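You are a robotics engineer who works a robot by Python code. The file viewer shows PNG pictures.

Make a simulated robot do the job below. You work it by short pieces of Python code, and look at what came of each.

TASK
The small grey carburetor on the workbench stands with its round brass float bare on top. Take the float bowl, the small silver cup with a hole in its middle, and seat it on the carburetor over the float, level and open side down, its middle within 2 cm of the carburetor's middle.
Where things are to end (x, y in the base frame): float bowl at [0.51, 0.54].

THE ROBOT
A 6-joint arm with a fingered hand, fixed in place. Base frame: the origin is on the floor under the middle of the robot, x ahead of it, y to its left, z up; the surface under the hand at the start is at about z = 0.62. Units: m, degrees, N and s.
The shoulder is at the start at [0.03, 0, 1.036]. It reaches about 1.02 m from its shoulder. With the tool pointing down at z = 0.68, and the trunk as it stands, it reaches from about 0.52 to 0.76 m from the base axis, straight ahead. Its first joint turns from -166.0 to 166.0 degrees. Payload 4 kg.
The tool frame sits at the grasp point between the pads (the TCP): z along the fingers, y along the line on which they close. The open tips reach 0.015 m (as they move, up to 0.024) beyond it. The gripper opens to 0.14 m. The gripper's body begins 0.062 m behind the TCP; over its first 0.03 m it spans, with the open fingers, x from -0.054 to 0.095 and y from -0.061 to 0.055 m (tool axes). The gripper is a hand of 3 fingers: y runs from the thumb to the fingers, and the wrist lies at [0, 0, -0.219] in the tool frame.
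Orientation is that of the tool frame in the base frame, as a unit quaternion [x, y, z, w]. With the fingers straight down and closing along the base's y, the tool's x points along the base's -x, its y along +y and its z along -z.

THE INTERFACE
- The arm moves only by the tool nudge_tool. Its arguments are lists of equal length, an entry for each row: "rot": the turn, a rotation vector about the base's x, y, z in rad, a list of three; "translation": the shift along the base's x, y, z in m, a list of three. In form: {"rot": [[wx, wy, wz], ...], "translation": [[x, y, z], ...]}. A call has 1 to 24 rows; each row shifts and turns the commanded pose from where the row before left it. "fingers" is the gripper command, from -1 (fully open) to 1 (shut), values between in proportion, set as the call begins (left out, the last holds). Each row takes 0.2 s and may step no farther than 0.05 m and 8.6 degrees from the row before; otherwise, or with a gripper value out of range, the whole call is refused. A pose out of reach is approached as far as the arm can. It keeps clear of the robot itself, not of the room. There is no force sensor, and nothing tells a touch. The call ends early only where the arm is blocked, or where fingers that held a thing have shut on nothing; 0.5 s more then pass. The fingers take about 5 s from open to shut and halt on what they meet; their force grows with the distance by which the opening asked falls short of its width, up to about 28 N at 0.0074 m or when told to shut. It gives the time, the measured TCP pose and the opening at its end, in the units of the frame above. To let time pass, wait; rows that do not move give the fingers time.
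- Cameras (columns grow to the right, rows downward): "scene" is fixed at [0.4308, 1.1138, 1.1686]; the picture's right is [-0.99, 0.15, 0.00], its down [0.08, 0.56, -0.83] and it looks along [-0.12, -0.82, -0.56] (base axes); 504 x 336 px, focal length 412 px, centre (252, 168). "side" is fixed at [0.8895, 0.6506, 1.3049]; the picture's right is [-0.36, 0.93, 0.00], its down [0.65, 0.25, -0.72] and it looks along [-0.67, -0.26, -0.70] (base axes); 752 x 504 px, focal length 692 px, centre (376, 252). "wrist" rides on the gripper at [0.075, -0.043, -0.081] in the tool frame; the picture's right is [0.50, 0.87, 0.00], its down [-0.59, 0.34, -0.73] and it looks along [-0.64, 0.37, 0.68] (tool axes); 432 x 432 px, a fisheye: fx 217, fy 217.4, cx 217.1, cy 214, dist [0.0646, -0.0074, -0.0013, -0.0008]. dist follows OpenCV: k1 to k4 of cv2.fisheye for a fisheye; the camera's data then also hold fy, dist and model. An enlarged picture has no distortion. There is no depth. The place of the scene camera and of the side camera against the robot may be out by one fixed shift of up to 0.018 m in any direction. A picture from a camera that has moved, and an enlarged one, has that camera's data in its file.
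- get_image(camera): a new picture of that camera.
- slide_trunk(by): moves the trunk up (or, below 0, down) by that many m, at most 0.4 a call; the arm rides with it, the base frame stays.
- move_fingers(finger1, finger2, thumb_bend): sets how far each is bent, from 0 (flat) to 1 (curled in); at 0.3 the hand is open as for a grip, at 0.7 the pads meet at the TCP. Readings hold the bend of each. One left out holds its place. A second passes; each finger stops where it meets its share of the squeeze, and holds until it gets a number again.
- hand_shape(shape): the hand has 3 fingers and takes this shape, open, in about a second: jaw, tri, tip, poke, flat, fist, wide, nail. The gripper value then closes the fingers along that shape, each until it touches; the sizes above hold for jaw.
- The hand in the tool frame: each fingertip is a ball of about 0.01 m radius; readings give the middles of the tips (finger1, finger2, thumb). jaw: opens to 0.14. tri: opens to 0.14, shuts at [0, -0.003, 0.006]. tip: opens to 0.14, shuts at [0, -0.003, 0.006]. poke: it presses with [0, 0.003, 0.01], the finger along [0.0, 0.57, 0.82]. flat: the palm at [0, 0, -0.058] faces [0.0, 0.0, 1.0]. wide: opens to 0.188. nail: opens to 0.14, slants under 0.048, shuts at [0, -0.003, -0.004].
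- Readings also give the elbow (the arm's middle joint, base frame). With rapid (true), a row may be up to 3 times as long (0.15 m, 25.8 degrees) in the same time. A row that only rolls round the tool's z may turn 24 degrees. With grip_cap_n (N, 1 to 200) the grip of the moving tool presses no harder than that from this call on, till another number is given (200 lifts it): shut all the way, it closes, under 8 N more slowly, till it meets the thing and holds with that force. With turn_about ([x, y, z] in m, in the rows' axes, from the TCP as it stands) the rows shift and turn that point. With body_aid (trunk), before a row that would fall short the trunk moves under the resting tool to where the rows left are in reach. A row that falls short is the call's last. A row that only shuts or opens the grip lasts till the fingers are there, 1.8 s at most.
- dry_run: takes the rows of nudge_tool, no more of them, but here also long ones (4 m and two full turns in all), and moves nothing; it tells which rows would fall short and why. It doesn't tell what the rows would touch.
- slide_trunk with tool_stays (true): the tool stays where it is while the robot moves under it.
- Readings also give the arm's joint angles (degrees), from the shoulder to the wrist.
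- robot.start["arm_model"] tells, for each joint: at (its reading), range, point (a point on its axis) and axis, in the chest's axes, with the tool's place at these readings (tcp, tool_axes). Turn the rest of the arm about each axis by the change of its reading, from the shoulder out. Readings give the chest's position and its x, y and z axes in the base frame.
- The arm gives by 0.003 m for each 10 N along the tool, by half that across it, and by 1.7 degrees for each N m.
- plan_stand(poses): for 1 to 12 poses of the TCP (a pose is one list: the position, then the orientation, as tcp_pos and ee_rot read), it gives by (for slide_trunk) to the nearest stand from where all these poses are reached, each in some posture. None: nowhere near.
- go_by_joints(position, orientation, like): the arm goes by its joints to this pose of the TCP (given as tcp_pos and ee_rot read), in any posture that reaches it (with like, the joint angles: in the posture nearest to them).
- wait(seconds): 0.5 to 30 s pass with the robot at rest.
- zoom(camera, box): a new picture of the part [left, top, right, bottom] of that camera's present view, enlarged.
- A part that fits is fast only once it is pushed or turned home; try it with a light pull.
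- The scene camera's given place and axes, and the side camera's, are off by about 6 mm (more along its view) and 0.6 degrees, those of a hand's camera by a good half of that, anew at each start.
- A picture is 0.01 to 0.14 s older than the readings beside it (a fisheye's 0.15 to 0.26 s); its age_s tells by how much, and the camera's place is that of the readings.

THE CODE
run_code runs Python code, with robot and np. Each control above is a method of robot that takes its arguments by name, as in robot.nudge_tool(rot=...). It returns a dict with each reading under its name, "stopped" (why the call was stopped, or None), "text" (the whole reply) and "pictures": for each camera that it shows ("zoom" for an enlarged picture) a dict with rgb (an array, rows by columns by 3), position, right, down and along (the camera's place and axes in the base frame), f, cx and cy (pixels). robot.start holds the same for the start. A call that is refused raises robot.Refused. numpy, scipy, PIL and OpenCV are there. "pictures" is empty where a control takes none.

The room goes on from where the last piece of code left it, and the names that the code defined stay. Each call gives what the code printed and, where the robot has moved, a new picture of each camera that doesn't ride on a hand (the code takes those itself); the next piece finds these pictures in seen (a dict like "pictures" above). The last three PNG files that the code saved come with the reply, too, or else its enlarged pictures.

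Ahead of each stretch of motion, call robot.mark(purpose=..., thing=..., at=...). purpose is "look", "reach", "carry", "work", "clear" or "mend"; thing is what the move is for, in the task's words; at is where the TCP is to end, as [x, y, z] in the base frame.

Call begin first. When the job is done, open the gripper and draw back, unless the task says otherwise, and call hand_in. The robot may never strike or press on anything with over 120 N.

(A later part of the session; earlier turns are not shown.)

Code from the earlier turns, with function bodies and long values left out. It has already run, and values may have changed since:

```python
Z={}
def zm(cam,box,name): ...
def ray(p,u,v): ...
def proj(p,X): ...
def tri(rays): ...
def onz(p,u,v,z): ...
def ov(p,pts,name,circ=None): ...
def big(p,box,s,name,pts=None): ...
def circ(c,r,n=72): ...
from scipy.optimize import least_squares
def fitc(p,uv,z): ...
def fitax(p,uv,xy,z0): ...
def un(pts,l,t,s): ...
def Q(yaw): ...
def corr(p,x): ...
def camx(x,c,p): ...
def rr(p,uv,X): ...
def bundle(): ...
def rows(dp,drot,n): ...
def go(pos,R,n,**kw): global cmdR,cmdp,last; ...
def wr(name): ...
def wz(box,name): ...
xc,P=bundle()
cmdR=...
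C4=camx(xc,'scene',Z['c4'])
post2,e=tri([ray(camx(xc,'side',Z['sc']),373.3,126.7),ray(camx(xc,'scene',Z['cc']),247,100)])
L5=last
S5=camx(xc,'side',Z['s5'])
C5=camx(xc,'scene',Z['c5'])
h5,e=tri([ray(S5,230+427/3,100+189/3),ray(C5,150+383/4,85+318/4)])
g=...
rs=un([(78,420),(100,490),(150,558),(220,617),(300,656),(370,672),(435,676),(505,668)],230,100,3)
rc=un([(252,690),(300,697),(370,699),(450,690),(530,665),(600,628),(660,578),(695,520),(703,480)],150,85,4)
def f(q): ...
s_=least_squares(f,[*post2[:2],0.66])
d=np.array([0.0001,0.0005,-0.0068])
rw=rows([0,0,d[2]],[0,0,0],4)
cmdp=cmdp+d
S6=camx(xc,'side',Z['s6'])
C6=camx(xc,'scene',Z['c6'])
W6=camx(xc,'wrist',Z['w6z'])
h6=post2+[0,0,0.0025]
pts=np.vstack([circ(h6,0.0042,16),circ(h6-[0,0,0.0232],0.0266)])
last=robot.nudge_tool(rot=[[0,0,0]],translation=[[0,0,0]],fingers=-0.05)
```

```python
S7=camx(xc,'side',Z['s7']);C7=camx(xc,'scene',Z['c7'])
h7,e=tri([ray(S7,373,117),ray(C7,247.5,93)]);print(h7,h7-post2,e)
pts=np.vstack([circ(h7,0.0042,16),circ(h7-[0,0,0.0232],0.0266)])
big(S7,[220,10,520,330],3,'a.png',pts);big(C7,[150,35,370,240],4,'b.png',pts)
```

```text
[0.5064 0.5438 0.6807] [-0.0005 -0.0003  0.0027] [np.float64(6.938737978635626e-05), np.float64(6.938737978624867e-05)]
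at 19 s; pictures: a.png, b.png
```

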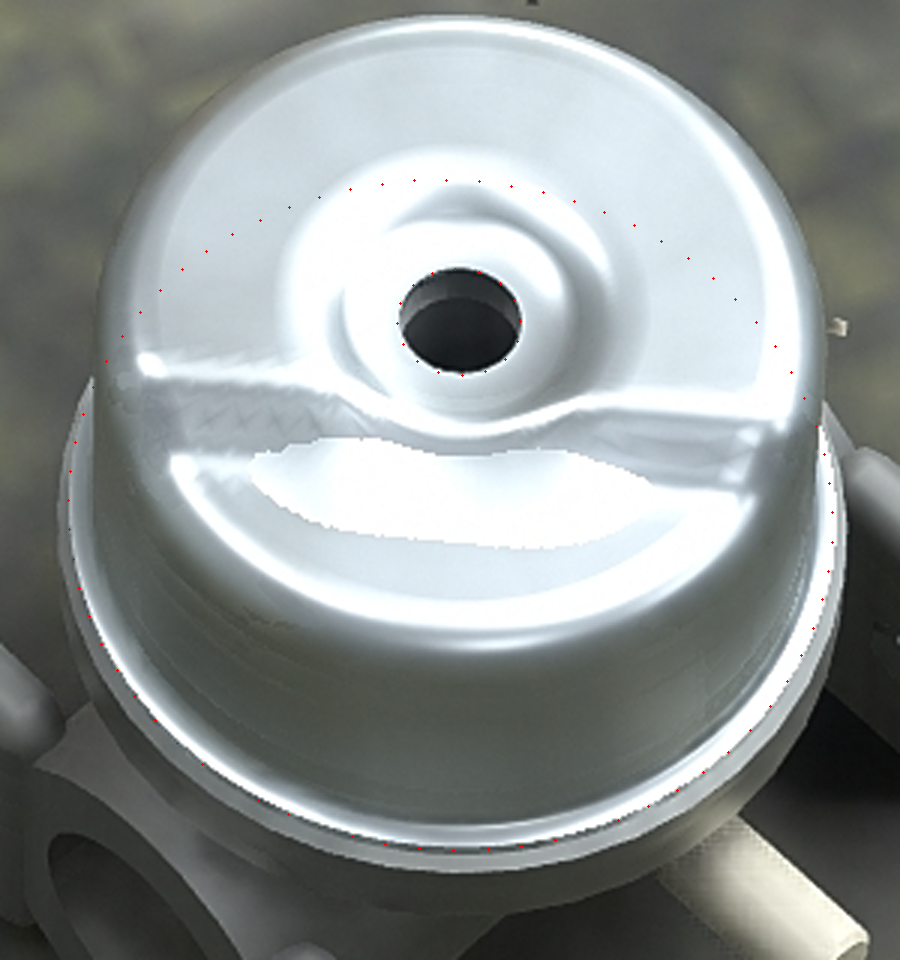

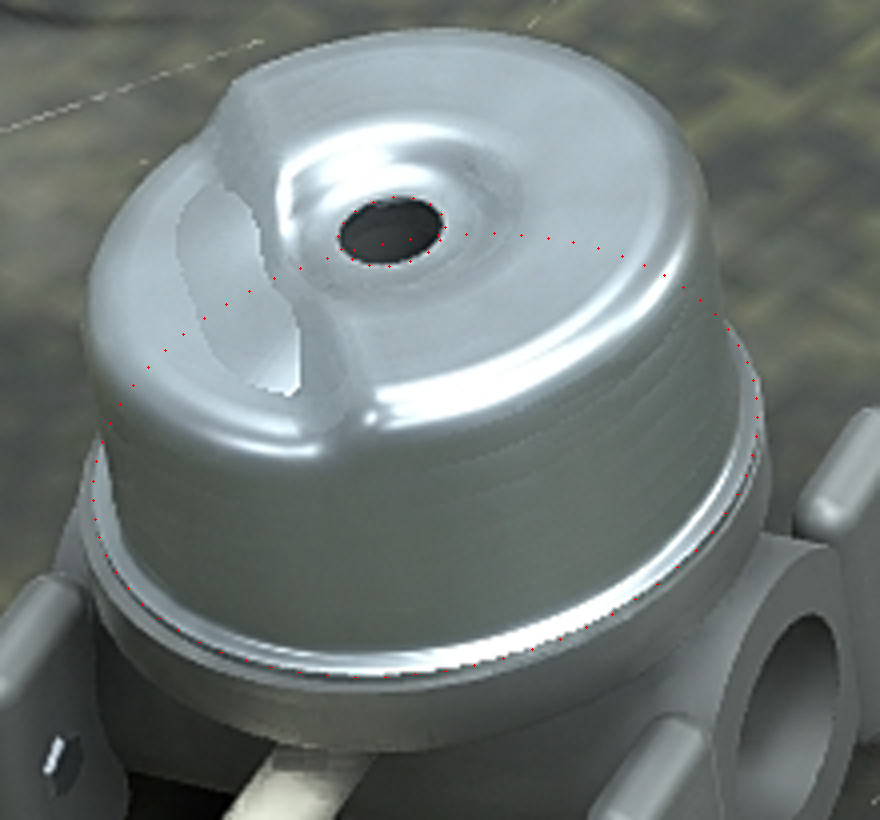

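Request:
hand_in()

```text
Handed in.
```

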